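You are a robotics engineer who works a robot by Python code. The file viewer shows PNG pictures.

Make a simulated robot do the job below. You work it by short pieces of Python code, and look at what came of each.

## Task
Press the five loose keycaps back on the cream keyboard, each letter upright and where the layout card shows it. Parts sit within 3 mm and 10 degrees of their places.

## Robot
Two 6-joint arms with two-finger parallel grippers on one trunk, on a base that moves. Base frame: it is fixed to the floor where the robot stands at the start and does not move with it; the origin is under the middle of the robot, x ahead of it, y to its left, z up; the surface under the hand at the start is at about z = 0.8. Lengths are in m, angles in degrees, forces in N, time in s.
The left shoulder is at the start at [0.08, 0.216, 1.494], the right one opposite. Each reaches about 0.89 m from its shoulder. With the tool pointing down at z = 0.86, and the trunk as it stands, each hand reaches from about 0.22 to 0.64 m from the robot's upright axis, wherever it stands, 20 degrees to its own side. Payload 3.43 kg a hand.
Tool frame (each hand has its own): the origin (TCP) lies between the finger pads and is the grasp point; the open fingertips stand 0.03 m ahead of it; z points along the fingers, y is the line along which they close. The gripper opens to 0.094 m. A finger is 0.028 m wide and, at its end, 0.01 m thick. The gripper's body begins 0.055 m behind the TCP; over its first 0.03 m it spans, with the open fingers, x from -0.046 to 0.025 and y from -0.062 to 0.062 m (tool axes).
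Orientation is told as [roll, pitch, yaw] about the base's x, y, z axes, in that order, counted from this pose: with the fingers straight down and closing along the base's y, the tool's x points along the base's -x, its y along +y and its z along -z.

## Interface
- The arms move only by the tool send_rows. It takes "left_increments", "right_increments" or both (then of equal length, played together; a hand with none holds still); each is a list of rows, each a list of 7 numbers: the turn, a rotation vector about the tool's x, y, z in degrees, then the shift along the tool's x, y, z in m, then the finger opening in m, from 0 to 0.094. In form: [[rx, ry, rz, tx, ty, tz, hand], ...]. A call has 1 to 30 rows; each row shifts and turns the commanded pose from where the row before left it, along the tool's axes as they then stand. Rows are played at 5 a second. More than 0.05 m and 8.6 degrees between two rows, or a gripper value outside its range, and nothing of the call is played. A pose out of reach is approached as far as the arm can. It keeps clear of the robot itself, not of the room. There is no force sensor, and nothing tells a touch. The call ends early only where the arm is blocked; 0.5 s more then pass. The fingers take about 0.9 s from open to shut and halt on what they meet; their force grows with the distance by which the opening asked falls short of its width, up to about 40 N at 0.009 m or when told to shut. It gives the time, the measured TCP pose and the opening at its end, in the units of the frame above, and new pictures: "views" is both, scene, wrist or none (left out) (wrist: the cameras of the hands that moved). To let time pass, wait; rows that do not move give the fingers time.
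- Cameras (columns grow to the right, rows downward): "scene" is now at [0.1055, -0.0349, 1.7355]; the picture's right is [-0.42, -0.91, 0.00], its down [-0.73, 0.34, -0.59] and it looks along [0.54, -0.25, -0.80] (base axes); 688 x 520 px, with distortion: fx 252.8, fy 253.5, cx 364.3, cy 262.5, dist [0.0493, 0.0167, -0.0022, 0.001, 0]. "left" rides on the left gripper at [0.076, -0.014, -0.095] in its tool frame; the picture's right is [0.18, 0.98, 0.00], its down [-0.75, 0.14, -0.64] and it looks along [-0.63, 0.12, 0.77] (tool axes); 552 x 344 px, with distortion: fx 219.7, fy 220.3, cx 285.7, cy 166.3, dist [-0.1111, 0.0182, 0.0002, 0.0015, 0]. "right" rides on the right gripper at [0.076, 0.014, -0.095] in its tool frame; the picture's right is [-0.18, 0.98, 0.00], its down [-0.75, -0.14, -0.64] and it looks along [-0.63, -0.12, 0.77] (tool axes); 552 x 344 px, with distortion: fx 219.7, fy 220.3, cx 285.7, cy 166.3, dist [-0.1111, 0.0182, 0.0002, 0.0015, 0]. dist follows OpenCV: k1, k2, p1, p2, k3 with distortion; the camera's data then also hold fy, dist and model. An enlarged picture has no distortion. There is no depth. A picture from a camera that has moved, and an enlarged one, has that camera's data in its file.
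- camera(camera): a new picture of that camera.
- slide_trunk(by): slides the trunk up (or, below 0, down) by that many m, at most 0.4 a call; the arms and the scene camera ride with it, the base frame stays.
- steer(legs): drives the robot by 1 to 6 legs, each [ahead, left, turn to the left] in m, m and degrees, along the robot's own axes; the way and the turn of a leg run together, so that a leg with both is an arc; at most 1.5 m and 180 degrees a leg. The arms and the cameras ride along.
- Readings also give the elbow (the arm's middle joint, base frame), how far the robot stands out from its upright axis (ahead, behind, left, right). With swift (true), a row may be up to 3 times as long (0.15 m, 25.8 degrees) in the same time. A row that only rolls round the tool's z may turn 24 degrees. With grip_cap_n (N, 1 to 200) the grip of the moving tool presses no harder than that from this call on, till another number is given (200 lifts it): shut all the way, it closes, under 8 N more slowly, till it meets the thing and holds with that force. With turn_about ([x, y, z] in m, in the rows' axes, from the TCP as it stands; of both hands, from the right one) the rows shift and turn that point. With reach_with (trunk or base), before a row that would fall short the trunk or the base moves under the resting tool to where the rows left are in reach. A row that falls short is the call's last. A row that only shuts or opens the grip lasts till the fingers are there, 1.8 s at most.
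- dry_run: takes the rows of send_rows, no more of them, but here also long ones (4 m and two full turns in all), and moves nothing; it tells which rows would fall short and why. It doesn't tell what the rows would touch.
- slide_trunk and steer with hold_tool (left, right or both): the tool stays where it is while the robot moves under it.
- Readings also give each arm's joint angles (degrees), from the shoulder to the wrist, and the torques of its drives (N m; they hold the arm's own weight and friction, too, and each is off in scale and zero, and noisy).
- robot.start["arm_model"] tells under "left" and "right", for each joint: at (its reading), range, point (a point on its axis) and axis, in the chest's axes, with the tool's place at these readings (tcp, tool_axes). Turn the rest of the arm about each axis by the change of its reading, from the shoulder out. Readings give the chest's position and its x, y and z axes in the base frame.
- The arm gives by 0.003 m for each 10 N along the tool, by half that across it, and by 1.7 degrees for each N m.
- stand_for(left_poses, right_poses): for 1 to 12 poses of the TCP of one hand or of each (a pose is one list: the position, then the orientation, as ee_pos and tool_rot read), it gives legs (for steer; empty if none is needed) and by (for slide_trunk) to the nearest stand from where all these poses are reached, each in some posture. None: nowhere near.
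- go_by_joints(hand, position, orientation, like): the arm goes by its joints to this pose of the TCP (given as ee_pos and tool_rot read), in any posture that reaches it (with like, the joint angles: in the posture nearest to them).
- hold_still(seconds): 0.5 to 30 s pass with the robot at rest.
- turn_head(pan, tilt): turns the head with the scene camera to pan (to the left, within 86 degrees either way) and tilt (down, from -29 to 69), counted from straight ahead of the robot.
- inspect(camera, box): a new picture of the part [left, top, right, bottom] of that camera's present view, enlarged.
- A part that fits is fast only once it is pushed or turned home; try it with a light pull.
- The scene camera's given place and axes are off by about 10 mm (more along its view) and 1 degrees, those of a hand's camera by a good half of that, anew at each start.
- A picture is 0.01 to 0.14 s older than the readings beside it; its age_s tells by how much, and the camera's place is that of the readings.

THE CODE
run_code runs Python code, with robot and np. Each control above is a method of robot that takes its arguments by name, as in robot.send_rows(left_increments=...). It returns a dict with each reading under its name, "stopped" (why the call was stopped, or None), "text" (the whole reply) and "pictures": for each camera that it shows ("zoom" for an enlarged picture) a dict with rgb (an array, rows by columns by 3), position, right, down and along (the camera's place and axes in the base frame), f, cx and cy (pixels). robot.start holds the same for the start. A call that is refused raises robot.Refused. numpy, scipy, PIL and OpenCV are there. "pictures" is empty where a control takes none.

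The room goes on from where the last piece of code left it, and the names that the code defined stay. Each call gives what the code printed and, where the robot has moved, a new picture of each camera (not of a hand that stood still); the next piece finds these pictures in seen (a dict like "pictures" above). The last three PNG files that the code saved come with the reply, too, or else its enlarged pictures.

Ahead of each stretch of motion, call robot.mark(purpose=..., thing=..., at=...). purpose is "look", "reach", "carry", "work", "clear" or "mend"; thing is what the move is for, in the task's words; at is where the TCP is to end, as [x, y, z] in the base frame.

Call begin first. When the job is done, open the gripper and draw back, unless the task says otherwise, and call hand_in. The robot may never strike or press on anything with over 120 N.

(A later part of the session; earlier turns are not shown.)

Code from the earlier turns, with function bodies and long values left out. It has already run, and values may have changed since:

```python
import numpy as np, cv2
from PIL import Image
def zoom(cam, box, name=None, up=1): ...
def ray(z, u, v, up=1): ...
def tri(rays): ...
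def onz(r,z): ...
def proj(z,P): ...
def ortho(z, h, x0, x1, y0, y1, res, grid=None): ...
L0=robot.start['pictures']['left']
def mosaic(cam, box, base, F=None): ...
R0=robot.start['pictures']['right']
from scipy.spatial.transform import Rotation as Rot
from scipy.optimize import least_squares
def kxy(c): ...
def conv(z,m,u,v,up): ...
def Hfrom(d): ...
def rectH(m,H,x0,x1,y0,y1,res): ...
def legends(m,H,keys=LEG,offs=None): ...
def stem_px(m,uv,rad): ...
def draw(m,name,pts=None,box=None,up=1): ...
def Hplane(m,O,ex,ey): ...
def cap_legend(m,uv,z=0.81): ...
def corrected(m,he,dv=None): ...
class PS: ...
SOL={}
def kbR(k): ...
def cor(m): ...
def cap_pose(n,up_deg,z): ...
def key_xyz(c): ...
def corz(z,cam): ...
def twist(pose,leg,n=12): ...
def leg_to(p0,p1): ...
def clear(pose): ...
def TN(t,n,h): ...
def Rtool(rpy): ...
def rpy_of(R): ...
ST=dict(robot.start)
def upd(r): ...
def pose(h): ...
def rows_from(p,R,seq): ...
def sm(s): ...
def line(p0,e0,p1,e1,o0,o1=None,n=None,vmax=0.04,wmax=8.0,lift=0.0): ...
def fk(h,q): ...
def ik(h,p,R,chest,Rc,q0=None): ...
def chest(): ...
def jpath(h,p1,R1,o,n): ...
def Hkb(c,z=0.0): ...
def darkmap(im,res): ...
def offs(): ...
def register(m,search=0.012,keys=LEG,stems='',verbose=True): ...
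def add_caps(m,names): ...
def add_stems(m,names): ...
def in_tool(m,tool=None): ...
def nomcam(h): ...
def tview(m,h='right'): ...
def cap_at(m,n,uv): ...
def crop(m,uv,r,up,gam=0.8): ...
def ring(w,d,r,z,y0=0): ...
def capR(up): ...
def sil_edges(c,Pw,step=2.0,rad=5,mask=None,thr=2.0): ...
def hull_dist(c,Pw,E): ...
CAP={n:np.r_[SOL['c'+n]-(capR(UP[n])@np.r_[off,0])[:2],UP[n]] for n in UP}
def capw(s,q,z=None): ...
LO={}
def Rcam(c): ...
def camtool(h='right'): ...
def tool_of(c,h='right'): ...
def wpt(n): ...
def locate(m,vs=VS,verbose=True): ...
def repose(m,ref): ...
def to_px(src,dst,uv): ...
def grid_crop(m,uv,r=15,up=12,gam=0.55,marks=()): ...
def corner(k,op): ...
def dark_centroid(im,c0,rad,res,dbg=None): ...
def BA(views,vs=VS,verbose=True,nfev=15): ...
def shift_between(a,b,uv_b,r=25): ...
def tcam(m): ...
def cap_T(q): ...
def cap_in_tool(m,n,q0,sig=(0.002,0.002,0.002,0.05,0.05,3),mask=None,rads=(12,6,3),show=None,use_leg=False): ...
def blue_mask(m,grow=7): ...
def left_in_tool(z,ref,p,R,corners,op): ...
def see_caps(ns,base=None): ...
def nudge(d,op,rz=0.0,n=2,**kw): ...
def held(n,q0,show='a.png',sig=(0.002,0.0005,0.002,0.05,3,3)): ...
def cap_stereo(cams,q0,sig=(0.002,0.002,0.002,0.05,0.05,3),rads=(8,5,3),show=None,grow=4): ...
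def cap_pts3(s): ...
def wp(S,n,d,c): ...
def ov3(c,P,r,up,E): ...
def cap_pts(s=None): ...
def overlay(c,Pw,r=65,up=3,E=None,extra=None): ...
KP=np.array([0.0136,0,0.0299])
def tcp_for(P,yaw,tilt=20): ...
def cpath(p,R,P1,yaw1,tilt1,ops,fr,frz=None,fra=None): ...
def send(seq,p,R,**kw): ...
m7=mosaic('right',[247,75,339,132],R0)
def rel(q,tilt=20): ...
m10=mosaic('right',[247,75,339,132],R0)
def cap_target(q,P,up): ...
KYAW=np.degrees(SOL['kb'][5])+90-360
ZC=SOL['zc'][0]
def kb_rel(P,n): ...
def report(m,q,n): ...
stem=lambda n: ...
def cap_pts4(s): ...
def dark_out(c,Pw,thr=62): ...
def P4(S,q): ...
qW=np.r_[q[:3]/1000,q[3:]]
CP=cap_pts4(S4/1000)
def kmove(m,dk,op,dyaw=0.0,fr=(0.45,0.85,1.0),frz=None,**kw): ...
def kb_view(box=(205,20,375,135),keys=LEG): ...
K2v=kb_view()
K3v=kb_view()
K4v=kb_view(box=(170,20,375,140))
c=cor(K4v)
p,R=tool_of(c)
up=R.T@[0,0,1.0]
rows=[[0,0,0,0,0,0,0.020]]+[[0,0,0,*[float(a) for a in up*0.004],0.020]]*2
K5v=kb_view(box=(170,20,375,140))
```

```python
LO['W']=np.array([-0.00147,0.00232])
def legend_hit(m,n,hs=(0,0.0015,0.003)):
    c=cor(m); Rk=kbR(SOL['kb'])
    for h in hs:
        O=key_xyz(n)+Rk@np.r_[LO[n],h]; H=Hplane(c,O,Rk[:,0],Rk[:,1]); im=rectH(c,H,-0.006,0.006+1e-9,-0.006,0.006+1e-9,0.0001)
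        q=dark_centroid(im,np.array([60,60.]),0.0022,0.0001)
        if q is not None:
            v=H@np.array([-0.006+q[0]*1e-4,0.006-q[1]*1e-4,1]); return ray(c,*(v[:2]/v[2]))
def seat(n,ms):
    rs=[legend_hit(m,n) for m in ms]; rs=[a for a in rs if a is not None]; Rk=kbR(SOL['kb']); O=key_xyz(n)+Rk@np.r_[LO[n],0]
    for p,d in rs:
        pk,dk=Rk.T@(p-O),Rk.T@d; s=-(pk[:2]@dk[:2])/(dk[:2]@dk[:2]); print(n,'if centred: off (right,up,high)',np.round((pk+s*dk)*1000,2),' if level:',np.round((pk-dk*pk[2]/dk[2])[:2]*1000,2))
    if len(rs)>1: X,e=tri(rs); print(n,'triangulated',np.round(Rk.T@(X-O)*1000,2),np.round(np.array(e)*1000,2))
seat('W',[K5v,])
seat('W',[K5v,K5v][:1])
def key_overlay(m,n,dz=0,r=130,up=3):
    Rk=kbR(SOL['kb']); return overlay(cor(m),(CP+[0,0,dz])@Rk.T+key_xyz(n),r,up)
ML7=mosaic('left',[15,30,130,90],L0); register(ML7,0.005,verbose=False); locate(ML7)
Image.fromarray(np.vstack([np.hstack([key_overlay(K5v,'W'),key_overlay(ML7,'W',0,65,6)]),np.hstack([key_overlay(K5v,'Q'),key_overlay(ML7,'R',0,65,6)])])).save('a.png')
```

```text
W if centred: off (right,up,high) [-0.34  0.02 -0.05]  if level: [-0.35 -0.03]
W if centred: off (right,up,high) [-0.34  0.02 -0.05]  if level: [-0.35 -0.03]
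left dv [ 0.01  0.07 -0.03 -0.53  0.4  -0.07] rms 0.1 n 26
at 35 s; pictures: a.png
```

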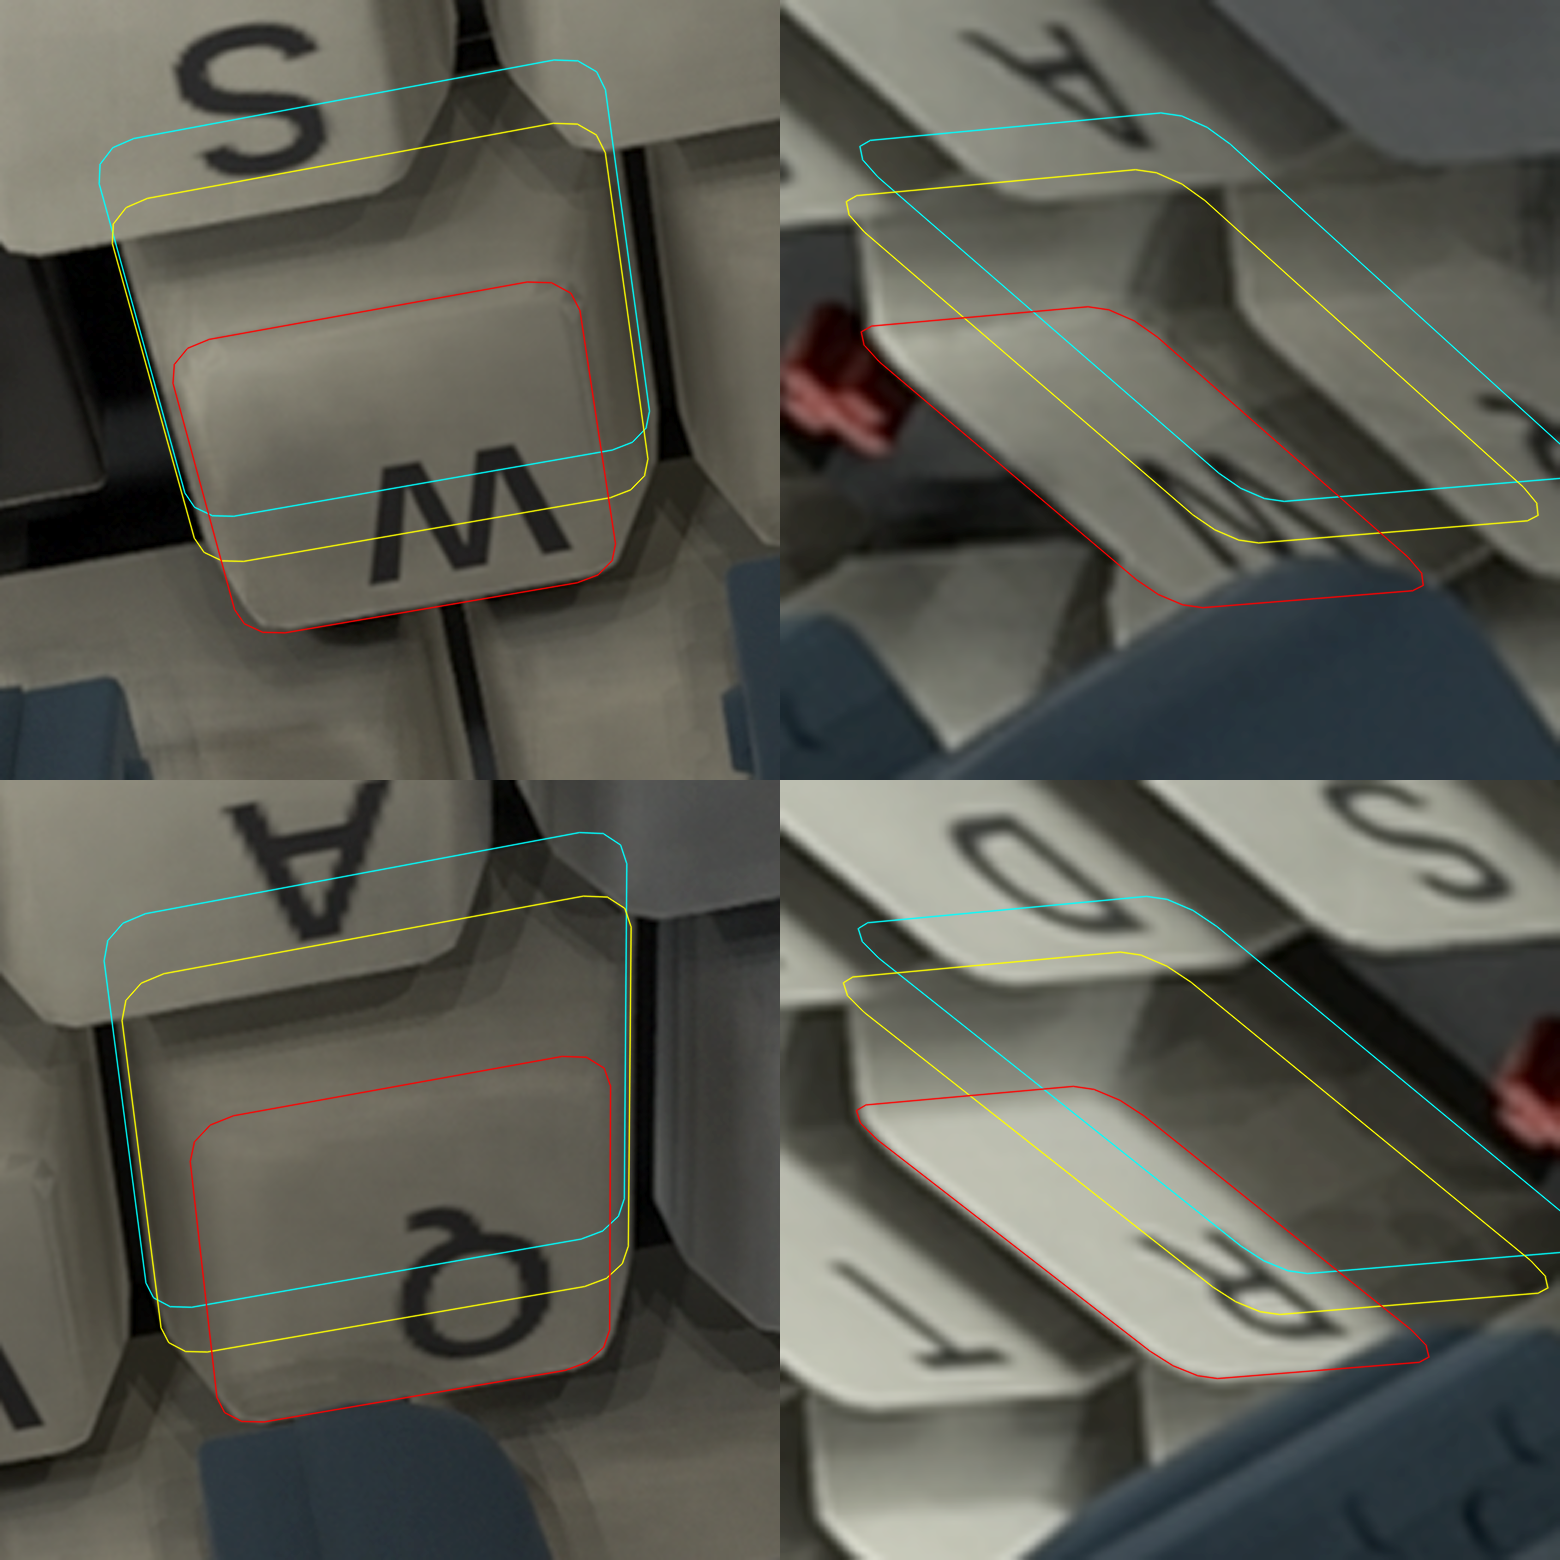

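```python
def corner_rel(m,n):
    p,R=tool_of(cor(m)); e=kb_rel(p+R@KP,n); print('low corner vs key centre',np.round(e*1000,2)); return e
e=corner_rel(K5v,'W'); tgt=np.array([0,-0.0005,-0.004])
robot.mark(purpose='work',thing='keycap W',at=[float(a) for a in tcp_for(key_xyz('W')+[0,0,-0.004],KYAW)[0]])
kmove(K5v,tgt-e,[0.0]*7,fr=(0.4,0.8,1,1,1,1,1),frz=(0.05,0.15,0.35,0.58,0.76,0.9,1),grip_cap_n=200)
K6v=kb_view(box=(170,20,375,140)); draw(K6v,'a.png'); corner_rel(K6v,'W')
c=cor(K6v); print({k:np.round(proj(c,wpt(k))-v,1).tolist() for k,v in K6v['obs'].items()})
zl=zoom('left',[75,50,125,85],'c.png',2)
```

```text
low corner vs key centre [-0.18 -0.8   8.02]
t 37.4 [0.7649, -0.1457, 0.8627] [-0.2, -20.4, -73.4] 0.0 [-0.69, 0.68, 0.05, 2.61, 0.47, 0.01, -0.06] None
right dv [-0.02  0.03 -0.02 -0.45  0.34  0.53] rms 0.27 n 13
low corner vs key centre [ 0.61 -0.44 -0.32]
{'1': [-0.3, -0.2], 'Q': [0.0, 0.2], 'R': [-0.2, 0.1], 'T': [0.3, 0.3], 'Y': [0.0, -0.2], 'A': [0.1, -0.3], 'S': [0.5, 0.3], 'D': [-0.3, -0.0], 'F': [-0.2, 0.1], 'G': [-0.3, -0.2], 'X': [0.3, -0.1], 'C': [-0.4, -0.4], 'V': [0.5, 0.3]}
at 38 s; pictures: scene, right, a.png, c.png
```

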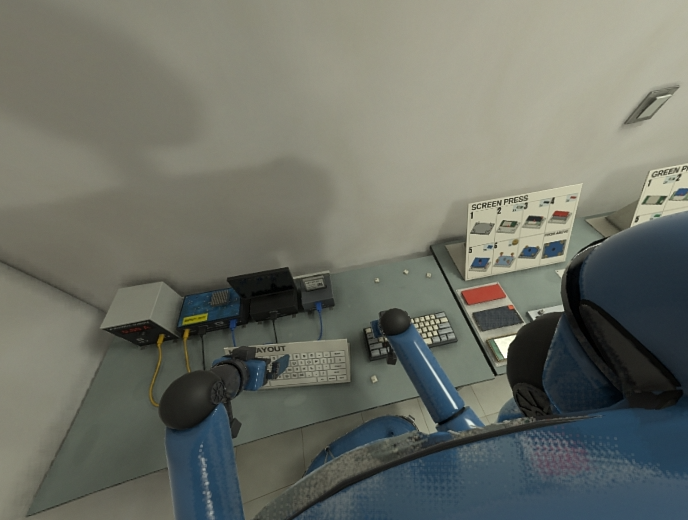

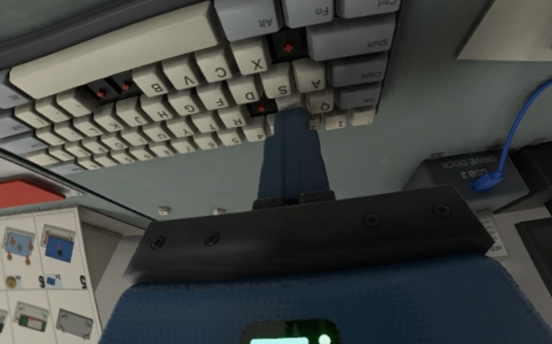

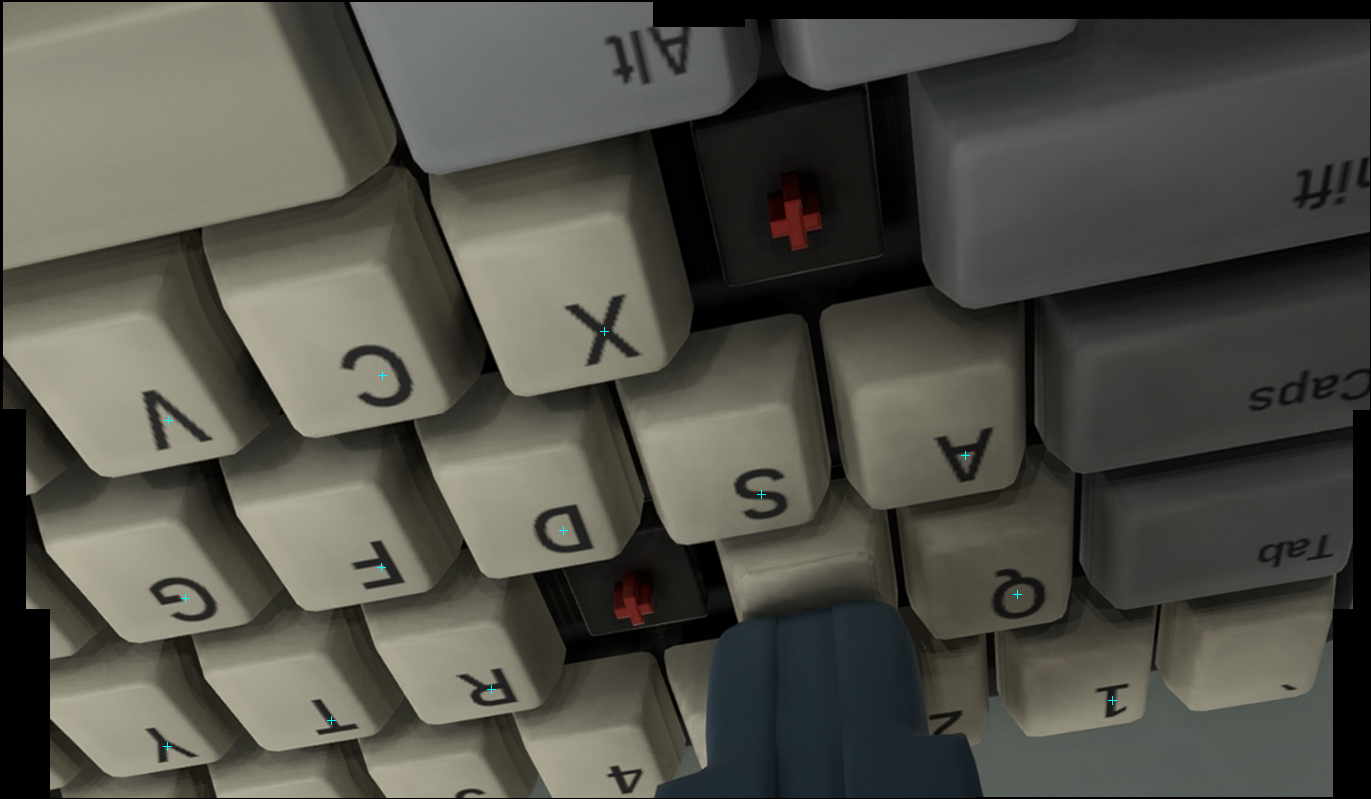

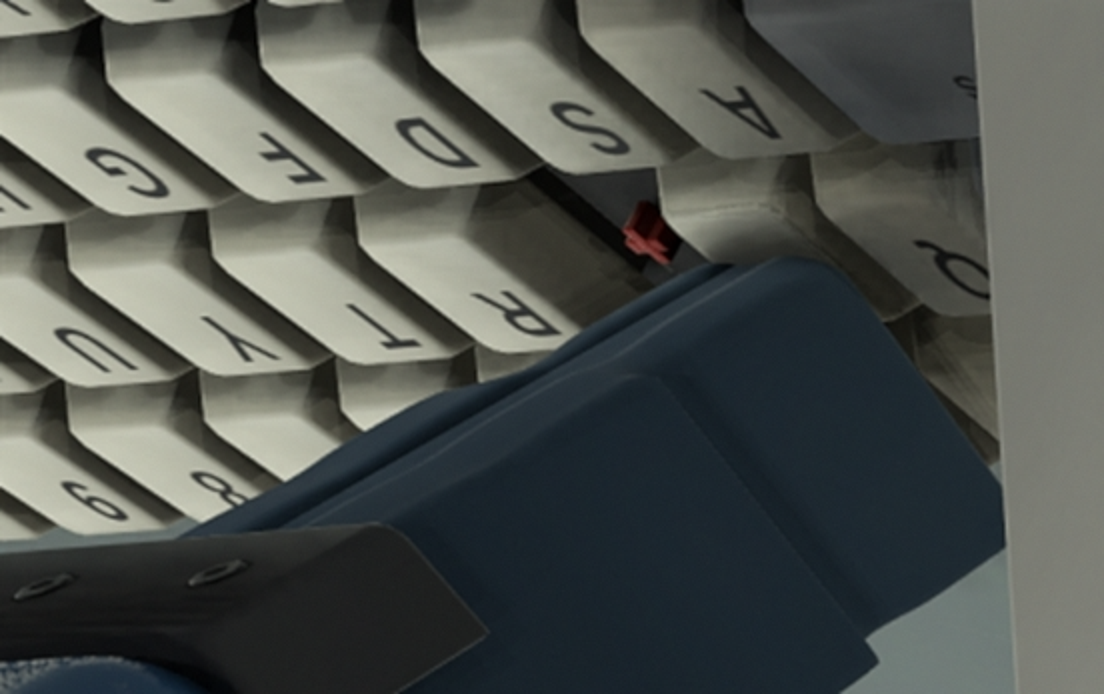

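```python
kmove(K6v,[0,0,-0.004],0.0,fr=(0.5,1))
K7v=kb_view(box=(170,20,375,140)); corner_rel(K7v,'W')
Image.fromarray(np.hstack([key_overlay(m,'W',0,110,3) for m in (K5v,K6v,K7v)])).save('a.png')
```

```text
t 38.2 [0.7649, -0.1457, 0.8626] [-0.3, -20.6, -73.3] 0.0 [-0.15, -0.02, 0.04, 0.62, 0.7, -0.1, -0.13] None
right dv [-0.02  0.03 -0.02 -0.44  0.3   0.53] rms 0.28 n 13
low corner vs key centre [ 0.59 -0.4  -0.42]
at 38 s; pictures: scene, a.png
```

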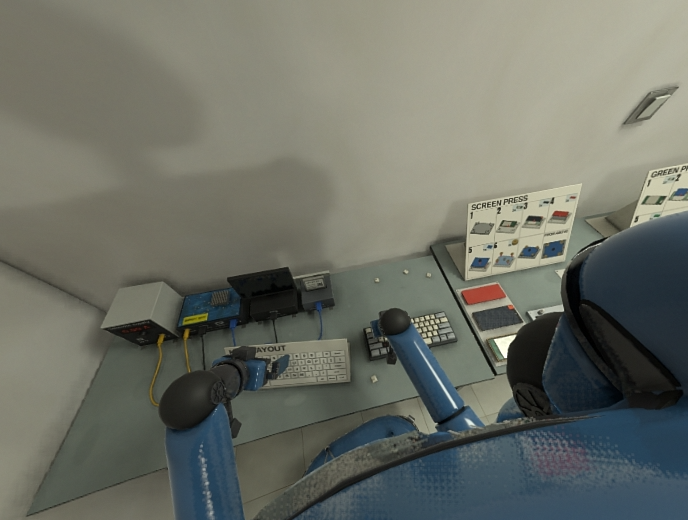

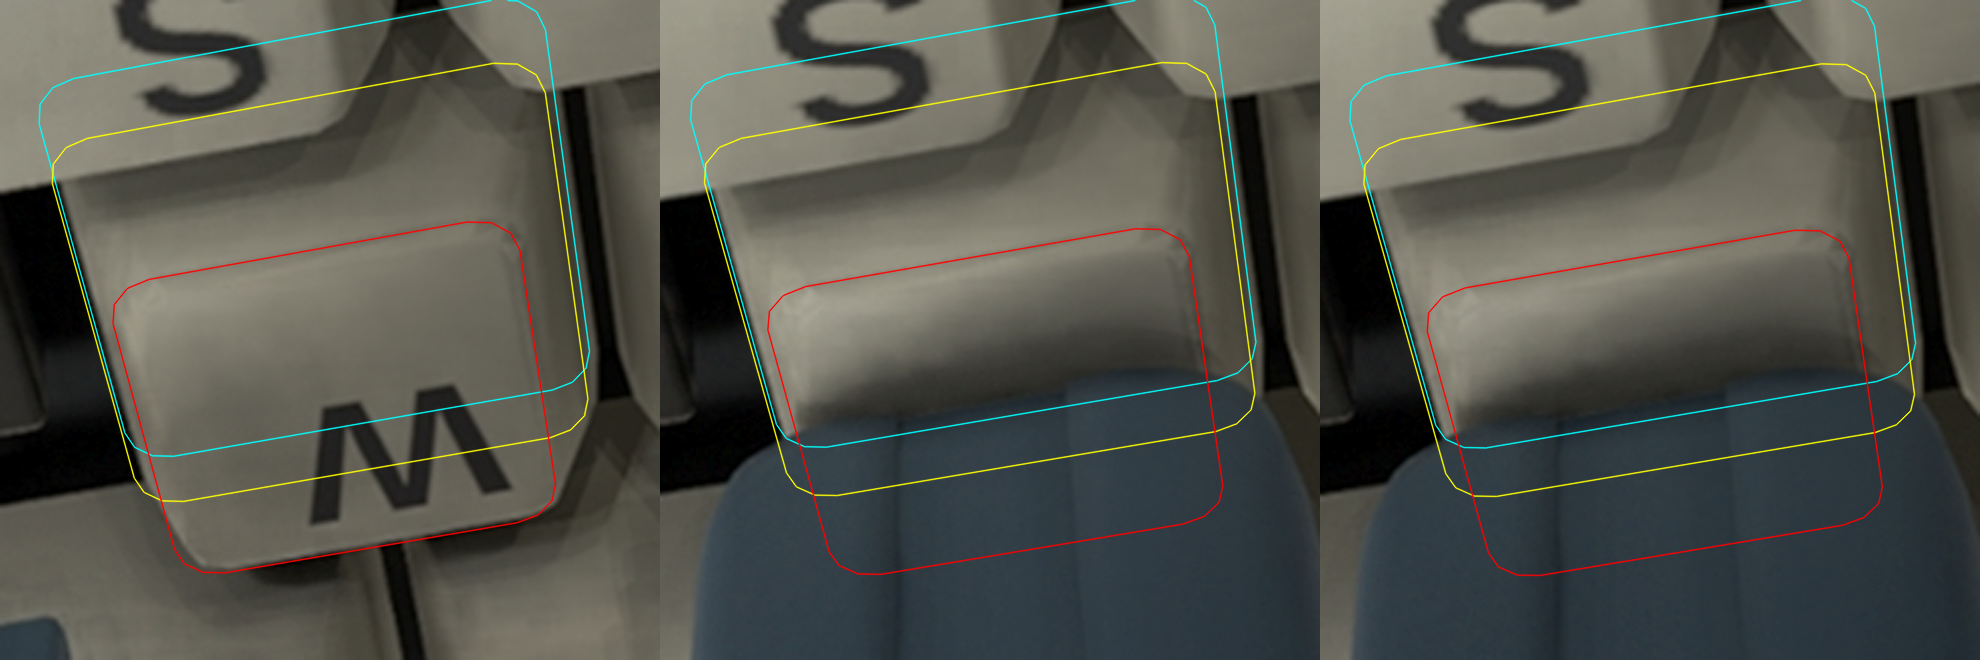

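```python
p,R=tool_of(cor(K7v))
robot.mark(purpose='clear',thing='keycap W',at=[float(a) for a in p+[0,0,0.012]])
kmove(K7v,[0,0,0.020],[0.0,0.0,0.012,0.025],fr=(0.2,0.5,0.8,1))
K8v=kb_view(box=(170,20,375,140)); corner_rel(K8v,'W'); seat('W',[K8v])
def edge_fit(m,n):
    """sideways offset and yaw of a seated key from its outline against the dark gaps"""
    c=cor(m); Rk=kbR(SOL['kb']); P=lambda x:(CP@Rot.from_euler('z',x[2],degrees=True).as_matrix().T+[x[0]/1000,x[1]/1000,0])@Rk.T+key_xyz(n); x=np.zeros(3)
    for rad in (6,3):
        E=sil_edges(c,P(x),step=1.5,rad=rad,mask=dark_out(c,P(x),32),thr=2)
        x=least_squares(lambda x:np.r_[hull_dist(c,P(x),E),x*[0.3,5,0.3]],x,loss='soft_l1').x
    print(n,'outline offset',np.round(x,2),len(E))
for m in (K5v,K8v):
    for n in 'WQ': edge_fit(m,n)
Image.fromarray(np.hstack([key_overlay(K8v,'W',0,110,3),key_overlay(K8v,'Q',0,110,3),key_overlay(K8v,'S',0,110,3)])).save('a.png')
```

```text
t 39.4 [0.7651, -0.1468, 0.8746] [-0.3, -20.1, -73.5] 0.0247 [-0.04, 4.32, 0.22, 6.48, -0.1, 0.34, -0.12] None
right dv [-0.01 -0.03  0.    1.22  0.68  1.15] rms 0.27 n 16
low corner vs key centre [-0.04 -0.01 11.32]
W if centred: off (right,up,high) [-0.17  0.01  0.18]  if level: [-0.16  0.18]
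W outline offset [-0.32 -0.18  0.15] 136
Q outline offset [-0.14  0.03  0.13] 179
W outline offset [-0.14  0.05  0.27] 146
Q outline offset [-0.15  0.06  0.1 ] 188
at 39 s; pictures: scene, right, a.png
```

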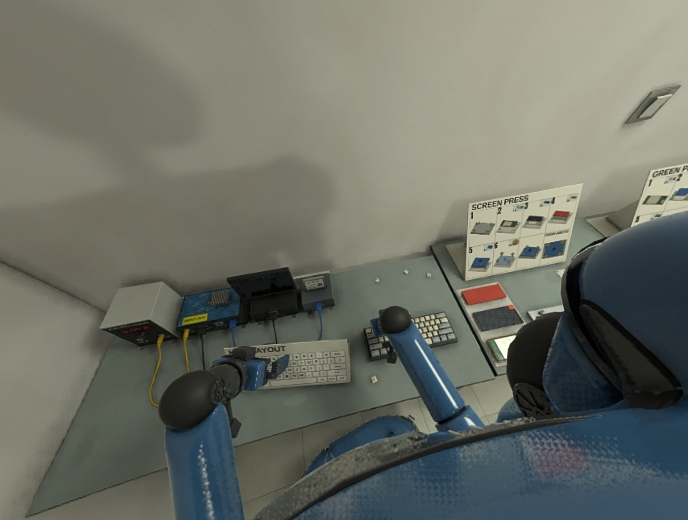

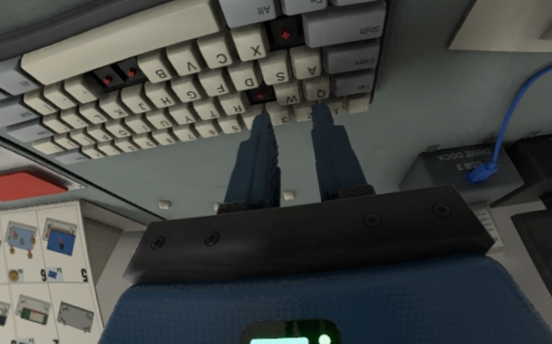

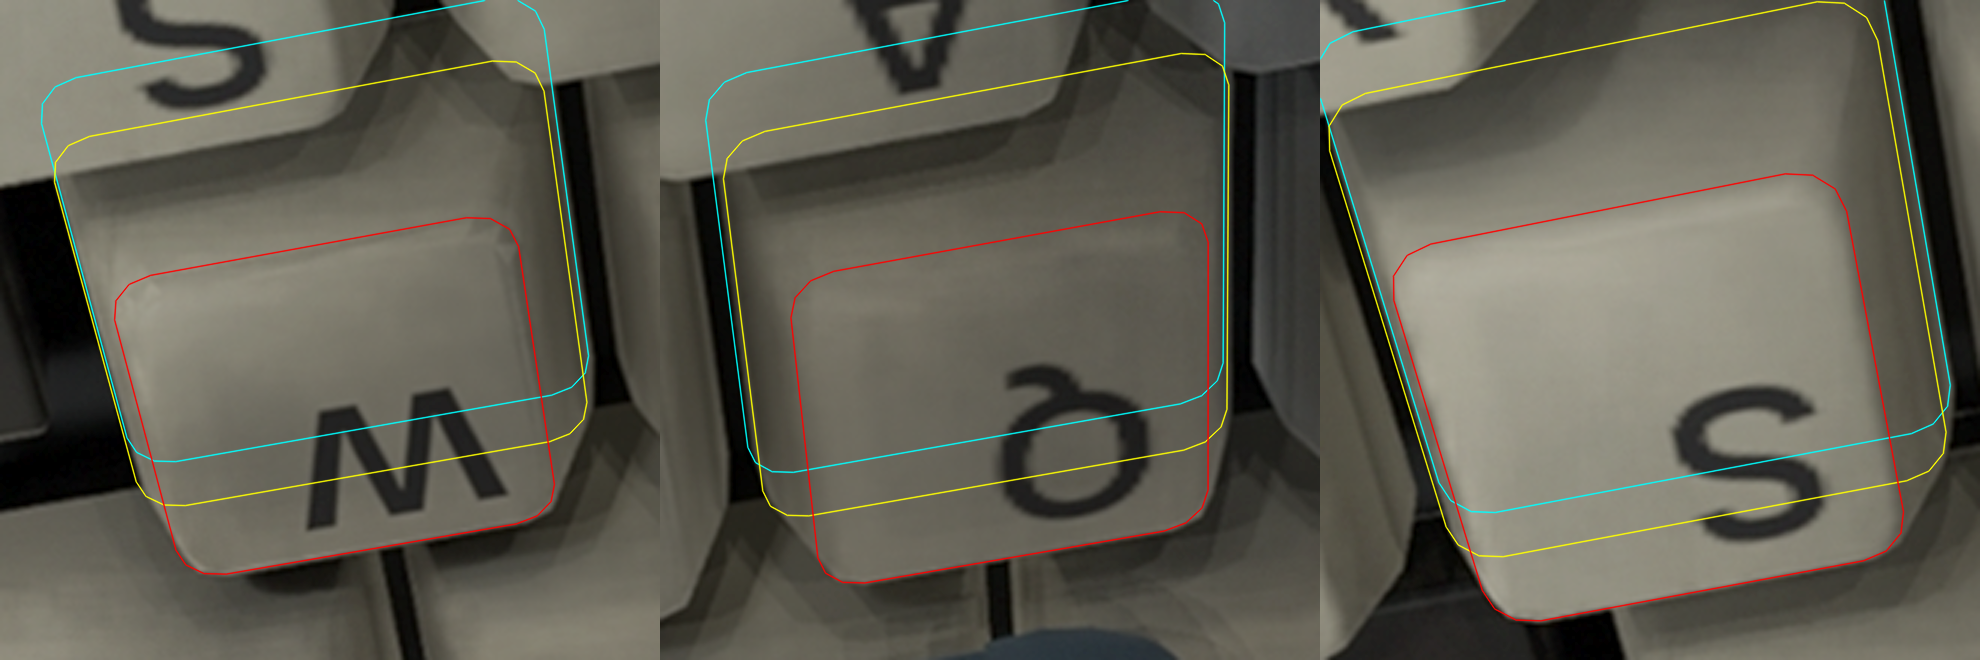

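```python
def travel(p,R,K1,yaw1,op0,op1,zmid,n=None,tilt=20,rise=0.3,fall=0.35):
    """flowing path of the low corner: up to zmid early, down late"""
    K0=p+R@KP; e0=rpy_of(R); K1=np.array(K1,float)
    while e0[2]-ST.get('yaw_hint',e0[2])>180: e0[2]-=360
    e1=np.array([0,-tilt,yaw1]); D=np.linalg.norm((K1-K0)[:2])
    n=n or int(np.ceil(max(1.32*D/0.036,1.32*np.linalg.norm(e1-e0)/8.2,4)))
    out=[]
    for i in range(1,n+1):
        u=i/n; s=0.4*u+0.6*sm(u)
        a=np.sin(np.pi/2*min(1,u/rise)); b=sm(np.clip((u-(1-fall))/fall,0,1))
        z=(K0[2]+(zmid-K0[2])*a)*(1-b)+K1[2]*b
        Rr=Rtool(e0+(e1-e0)*s); K=np.r_[(K0+(K1-K0)*s)[:2],z]; out.append((K-Rr@KP,Rr,op0+(op1-op0)*min(1,2*u)))
    return out
def show_path(seq): print(np.round([[*(a+b@KP),rpy_of(b)[2],c] for a,b,c in seq],3))
def cap_look(n,yaw_rel,show='a.png',box=(240,65,345,140)):
    m=mosaic('right',list(box),R0); p,R=tool_of(cor(m)); e=rpy_of(R)
    g=R.T@(np.r_[CAP[n][:2],ZC]-p)
    q=cap_in_tool(m,n,np.r_[g,0,-e[1],yaw_rel],sig=(0.003,0.003,0.002,0.2,0.1,3),mask=blue_mask(m,3),show=show,rads=(25,12,6,3))
    return m,q,rel(q,-e[1])
p,R=tool_of(cor(K8v))
seq=travel(p,R,np.r_[CAP['M'][:2],ZC+0.004],CAP['M'][2],0.025,0.026,0.850); show_path(seq)
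print(robot.dry_run(right_increments=rows_from(p,R,seq))['text'])
robot.mark(purpose='reach',thing='keycap M',at=[float(a) for a in tcp_for(np.r_[CAP['M'][:2],ZC-0.0037],CAP['M'][2])[0]])
send(seq,p,R)
mM,q,v=cap_look('M',0)
```

```text
[[  0.765  -0.159   0.846 -73.632   0.025]
 [  0.768  -0.181   0.849 -74.064   0.025]
 [  0.772  -0.209   0.85  -74.604   0.026]
 [  0.776  -0.241   0.85  -75.209   0.026]
 [  0.781  -0.273   0.85  -75.835   0.026]
 [  0.785  -0.304   0.85  -76.439   0.026]
 [  0.789  -0.332   0.839 -76.979   0.026]
 [  0.792  -0.355   0.822 -77.412   0.026]
 [  0.794  -0.369   0.814 -77.694   0.026]]
every row is in reach
t 41.8 [0.7948, -0.3715, 0.8472] [0.4, -19.6, -78.0] 0.0261 [-0.07, 16.72, 0.15, 6.98, -0.09, 0.38, -0.16] None
cap M in tool mm [14.16  0.4  37.38] deg [ 0.   19.81  0.52] rms 0.80 n 277 legend res mm [-0.26  0.07]
cap top from low corner: ahead 2.00 left 0.40 up -7.23
at 42 s; pictures: scene, right, a.png
```

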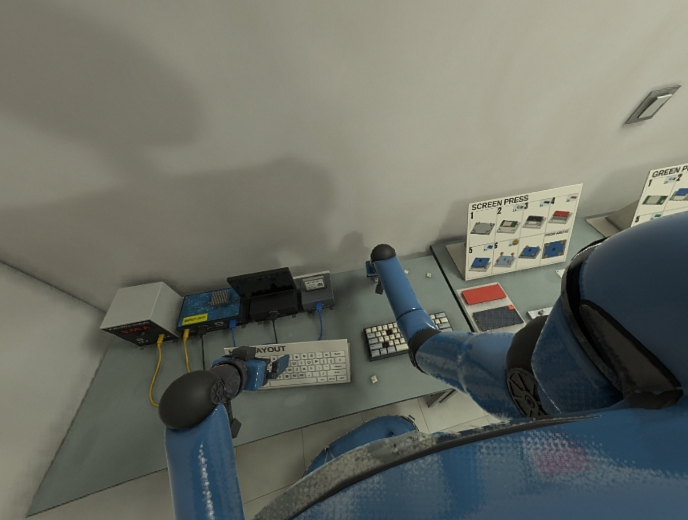

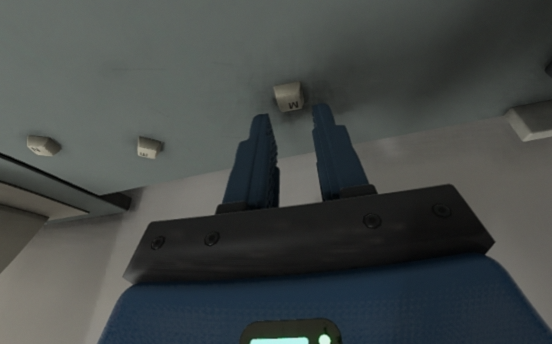

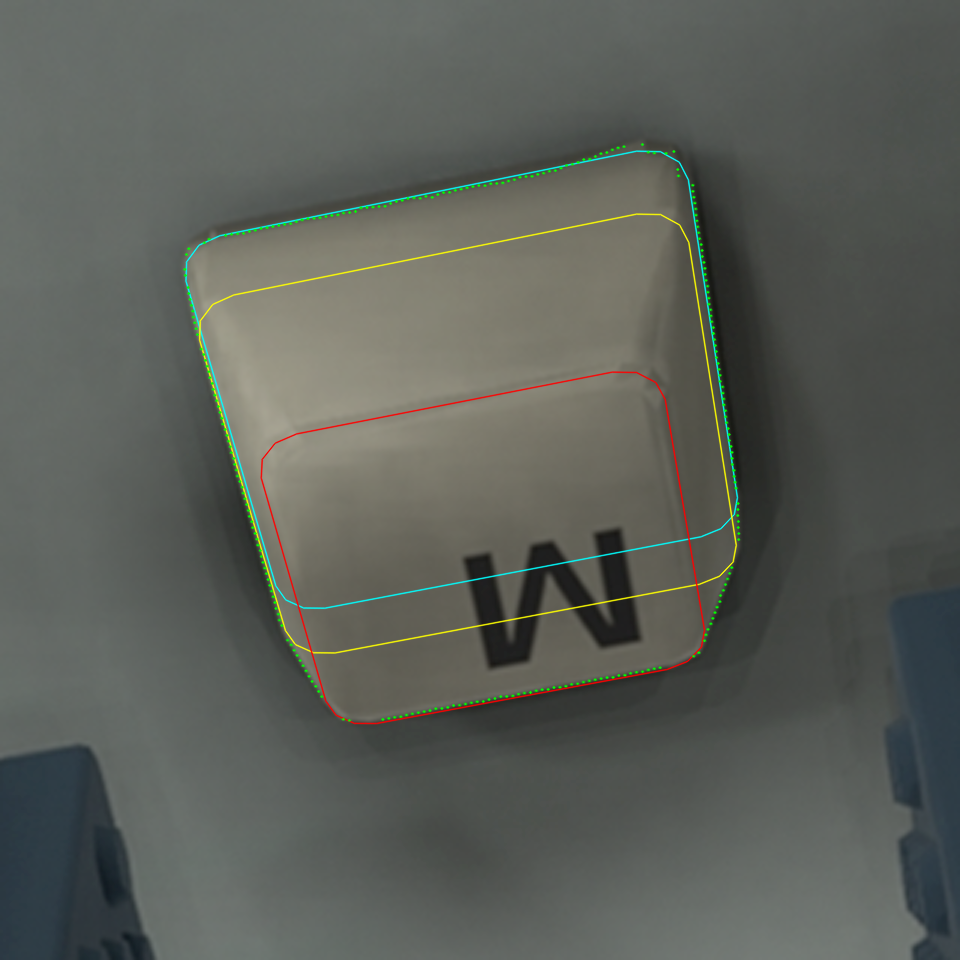

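```python
def see_caps(ns):
    b=robot.camera(camera='right')['pictures']['right']; b['cam']='right'; cb=corrected(b,SOL['he_right']); v=None
    for n in ns:
        uv=proj(cb,wpt('c'+n))
        if not(15<uv[0]<537 and 15<uv[1]<330): continue
        z=mosaic('right',[uv[0]-20,uv[1]-20,uv[0]+20,uv[1]+20],R0)
        if v is None: v=z; v['obs']={}
        z=repose(z,v); z.pop('dv',None); cz=cor(z); q=None
        for dd in ([0,0,0],[.002,0,0],[-.002,0,0],[0,.002,0],[0,-.002,0]):
            q=cap_legend(cz,proj(cz,wpt('c'+n)+dd),SOL['zc'][0])
            if q is not None: break
        if q is None: print('no',n); continue
        v['obs']['c'+n]=to_px(z,v,q)
    locate(v); return v
def cap_fit(m,n,q0,sig,rads=(25,12,6,3),foot=False,show=None):
    c=tcam(m); bm=blue_mask(m,3); q=np.array(q0,float); q0=q.copy(); sig=np.array(sig); pts=lambda q:CP@cap_T(q)[1].T+cap_T(q)[0]
    for rad in rads:
        uv=proj(c,pts(q)); E=sil_edges(c,pts(q),rad=rad,mask=bm,thr=1.0)
        if not foot and rad<10:   # leave out the edge on the table
            lo=uv[:16]; a=lo[np.argsort(lo[:,1]+0.19*lo[:,0])[:4]].mean(0); E=E[(E[:,1]+0.19*E[:,0])>(a[1]+0.19*a[0])+10]
        r=least_squares(lambda d:np.r_[hull_dist(c,pts(q0+d*sig),E)/2.0,d],(q-q0)/sig,loss='soft_l1',f_scale=0.5); q=q0+r.x*sig
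    print('cap',n,'in tool mm',np.round(q[:3]*1000,2),'deg',np.round(q[3:],2),'rms %.2f n %d'%(np.sqrt(np.mean((2*r.fun[:-6])**2)),len(E)))
    if show: Image.fromarray(overlay(c,pts(q),160,3,E)).save(show)
    return q
vv=see_caps('MEN'); p,R=tool_of(cor(vv)); e=rpy_of(R); g=R.T@(np.r_[CAP['M'][:2],ZC]-p); rel(g,-e[1]); print(e)
q=cap_fit(mM,'M',np.r_[g,0,-e[1],0],(0.003,0.003,0.002,0.2,0.1,3),show='a.png'); rel(q,-e[1])
print('check on W:'); q_=cap_fit(m7,'W',[0.0118,-0.001,0.0289,0,19.8,0],(0.003,0.003,0.002,0.2,0.1,3),rads=(6,3)); q_=cap_fit(m10,'W',qW,(0.003,0.003,0.002,0.2,0.1,3),rads=(6,3))
```

```text
right dv [-0.05  0.03  0.12 -0.76 -0.09  0.17] rms 0.23 n 3
cap top from low corner: ahead 0.47 left 0.88 up -5.50
[  0.2529 -19.8063 -77.9071]
cap M in tool mm [14.79  0.47 36.29] deg [ 0.03 19.8   0.21] rms 0.24 n 198
cap top from low corner: ahead 1.05 left 0.47 up -6.41
check on W:
cap W in tool mm [11.67 -1.05 28.64] deg [ 0.02 19.79 -0.07] rms 0.24 n 199
cap W in tool mm [12.04  0.11 25.79] deg [ 0.47 19.71 -0.55] rms 0.74 n 169
at 42 s; pictures: a.png
```

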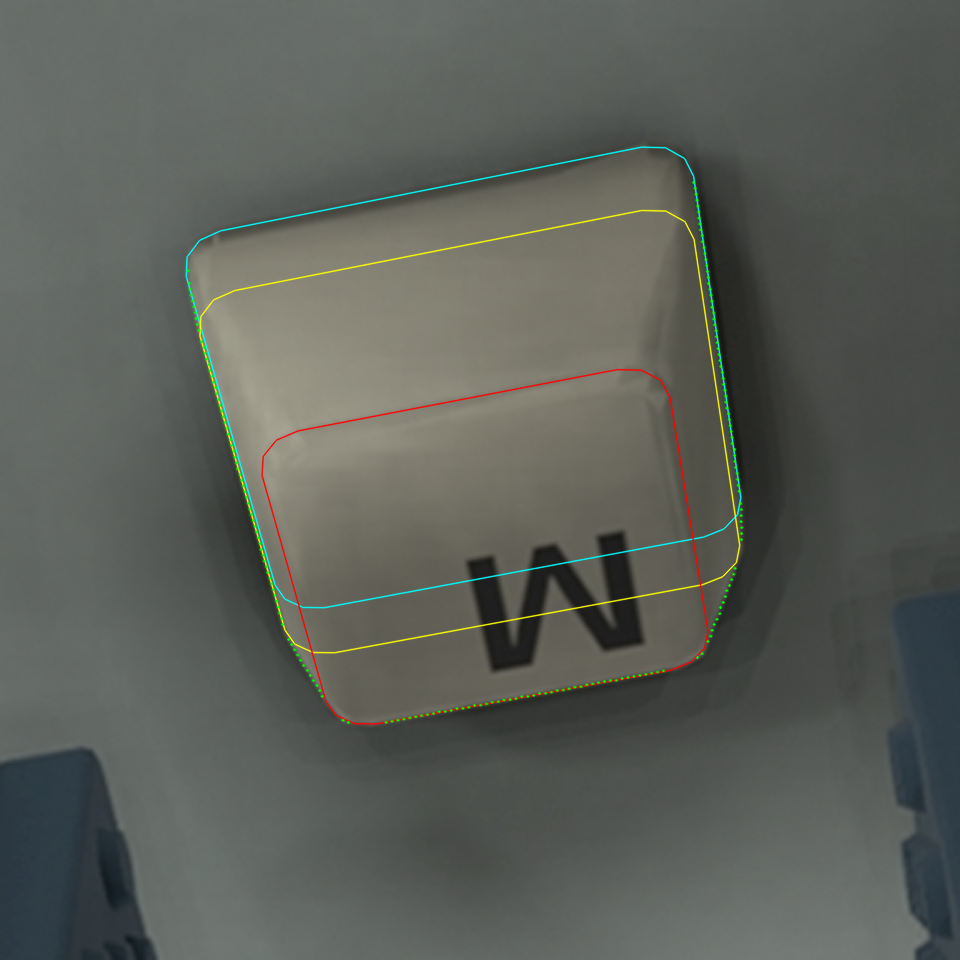

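```python
def descend(v,tilt,depth,op,dyaw=0):
    d=Rtool([0,-tilt,0]).T@(np.array(v)-[0,0,depth]); dl=Rtool([0,-tilt,0]).T@np.r_[v[:2],0]; dz=d-dl
    rz=Rtool([0,-tilt,0]).T@[0,0,dyaw]
    rows=[[*[float(x) for x in rz*a],*[float(x) for x in dl*a+dz*b],op] for a,b in ((0.6,0.35),(0.4,0.45),(0,0.2))]
    r=upd(robot.send_rows(right_increments=rows,views='none',turn_about=[float(a) for a in KP])); print('t',ST['clock'],ST['right_ee_pos'],ST['right_tool_rot'],ST['right_opening'],r['stopped'])
def check_and_pinch(n,yr,lim=(0.0029,0.0052)):
    m=mosaic('right',[247,75,339,132],R0); tl=-ST['right_tool_rot'][1]
    q=cap_fit(m,n,np.r_[KP+Rtool([0,-tl,0]).T@[0,0,0.0037],0,tl,yr],(0.003,0.003,0.002,0.2,0.1,3)); v=rel(q,tl)
    if not(lim[0]<v[2]<lim[1] and abs(v[0])<0.0015 and abs(v[1])<0.002): print('NOT closing'); return None,q,v
    r=upd(robot.send_rows(right_increments=[[0,0,0,0,0,0,0.0]],grip_cap_n=5,views='none')); print('closed',ST['clock'],ST['right_ee_pos'],ST['right_opening'])
    m2=mosaic('right',[247,75,339,132],R0)
    q2=cap_fit(m2,n,q*[1,0,1,1,1,1],(0.002,0.001,0.002,0.3,0.1,3),rads=(12,6,3),show='a.png'); v=rel(q2,tl)
    return m2,q2,v
descend([0.0006,0.0005,-0.0059],19.8,0.0038,0.026)
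hM,qM,v=check_and_pinch('M',0)
```

```text
t 42.8 [0.7966, -0.3713, 0.8351] [0.4, -19.6, -78.0] 0.0261 None
cap M in tool mm [11.24  0.14 24.59] deg [ 0.02 19.59  0.26] rms 0.32 n 203
cap top from low corner: ahead 0.44 left 0.14 up 5.79
NOT closing
at 43 s; pictures: scene, right, 305_zoom.png
```

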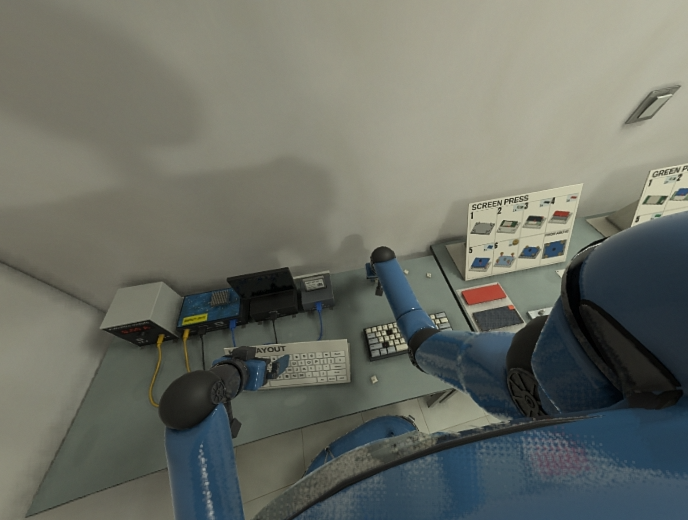

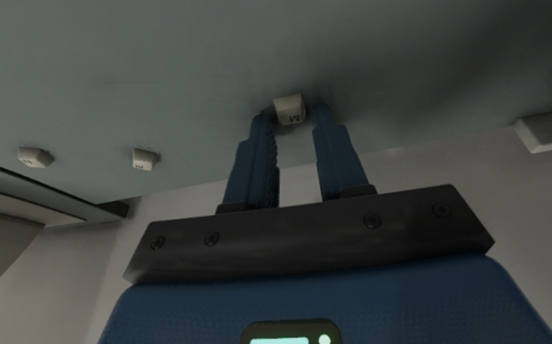

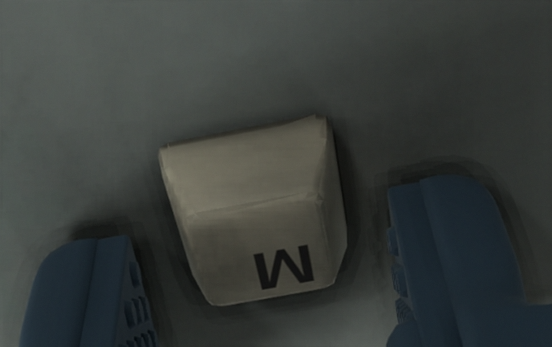

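```python
nudge(Rtool([0,-19.6,0]).T@[0.0002,0,0.0022],0.026,n=1)
vv=see_caps('MEN'); p,R=tool_of(cor(vv)); e=rpy_of(R); g=R.T@(np.r_[CAP['M'][:2],ZC]-p); rel(g,-e[1])
hM,qM,v=check_and_pinch('M',0,lim=(0.0027,0.005))
```

```text
t 43.3 [0.7948, -0.3714, 0.8372] [0.4, -19.6, -78.0] 0.0261 [-0.11, 16.65, 0.1, 6.97, 0.0, 0.26, -0.16] None
no N
right dv [-0.06  0.09  0.1   0.71  0.06  1.33] rms 0.2 n 2
cap top from low corner: ahead -0.13 left 0.20 up 4.07
cap M in tool mm [12.28 -0.14 26.67] deg [ 0.03 19.59  0.23] rms 0.25 n 201
cap top from low corner: ahead 0.16 left -0.14 up 3.48
closed 44.8 [0.795, -0.3715, 0.8368] 0.0151
cap M in tool mm [12.36  0.01 26.12] deg [ 0.05 19.59  0.22] rms 0.29 n 169
cap top from low corner: ahead -0.10 left 0.01 up 3.98
at 45 s; pictures: scene, right, a.png
```

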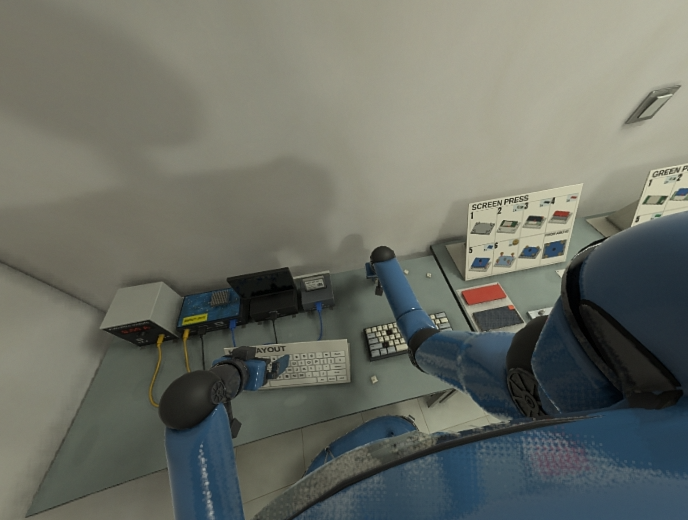

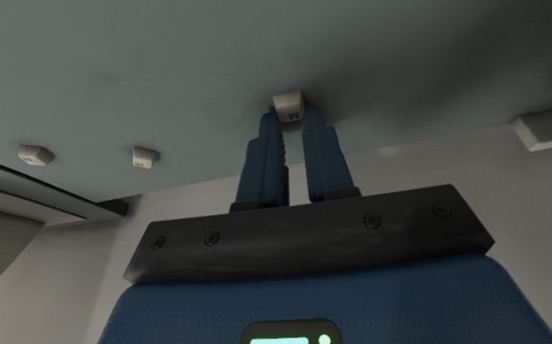

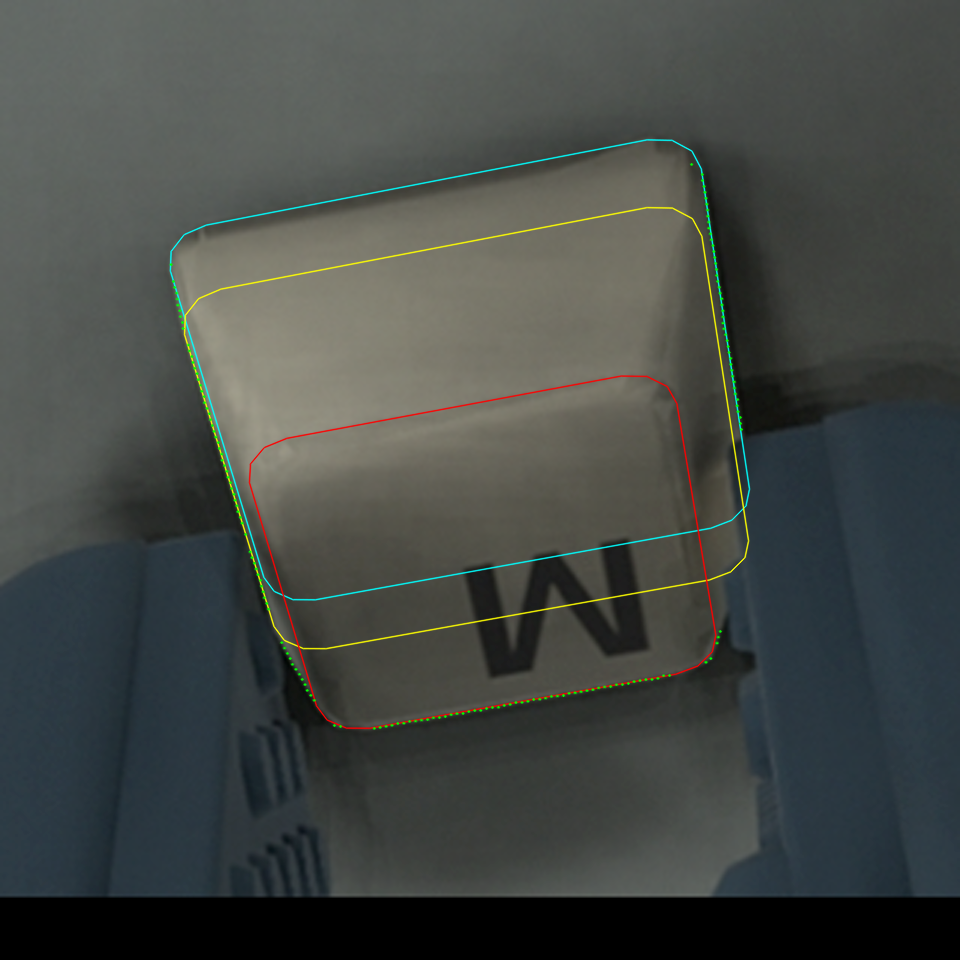

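```python
def carry_plan(p,R,q,n,yaw,high=0.013,zmid=0.853,nn=None):
    t,Rq=cap_T(q); R1=Rtool([0,-20,yaw]); p1=key_xyz(n)+[0,0,high]-R1@t
    first=(p+[0,0,0.005],R,0.0)
    return [first]+travel(first[0],R,p1+R1@KP,yaw,0,0,zmid,n=nn),p1
def kb_box(n,mx=60,my=45):
    b=robot.camera(camera='right')['pictures']['right']; b['cam']='right'; return b
def held_shift(m,h,q):
    uv=proj(tcam(h),cap_T(q)[0]+cap_T(q)[1]@[-0.0005,0.0005,0])
    try: print('cap moved in grip (px)',shift_between(m,h,uv,38))
    except Exception as e: print('cap moved in grip: no match')
p,R=tool_of(cor(vv)); p=p-[0,0,0.0003]
seq,p1=carry_plan(p,R,qM,'M',KYAW-qM[5]); show_path(seq)
d=robot.dry_run(right_increments=rows_from(p,R,seq))['text']; print(d)
if 'every row' in d:
    robot.mark(purpose='carry',thing='keycap M',at=[float(a) for a in p1-[0,0,0.008]])
    send(seq,p,R)
    Kv=kb_view(box=(170,20,400,145)); held_shift(Kv,hM,qM); p,R,e=report(Kv,qM,'M'); draw(Kv,'a.png')
```

```text
[[  0.793  -0.369   0.81  -77.896   0.   ]
 [  0.786  -0.358   0.83  -77.705   0.   ]
 [  0.775  -0.341   0.845 -77.422   0.   ]
 [  0.762  -0.319   0.853 -77.068   0.   ]
 [  0.746  -0.294   0.853 -76.661   0.   ]
 [  0.729  -0.267   0.853 -76.224   0.   ]
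 [  0.712  -0.24    0.853 -75.777   0.   ]
 [  0.695  -0.213   0.853 -75.34    0.   ]
 [  0.68   -0.189   0.851 -74.934   0.   ]
 [  0.666  -0.167   0.847 -74.579   0.   ]
 [  0.655  -0.15    0.842 -74.296   0.   ]
 [  0.648  -0.138   0.839 -74.105   0.   ]]
right hand would fall short: row 11, 12 (row 11: the arm would meet the robot's body; short by 0.007 m and 0.0 degrees; the last pose is in reach with the trunk moved by -0.15 m; with reach_with the robot looks for a place from which the rows are in reach)
at 45 s; pictures: scene
```

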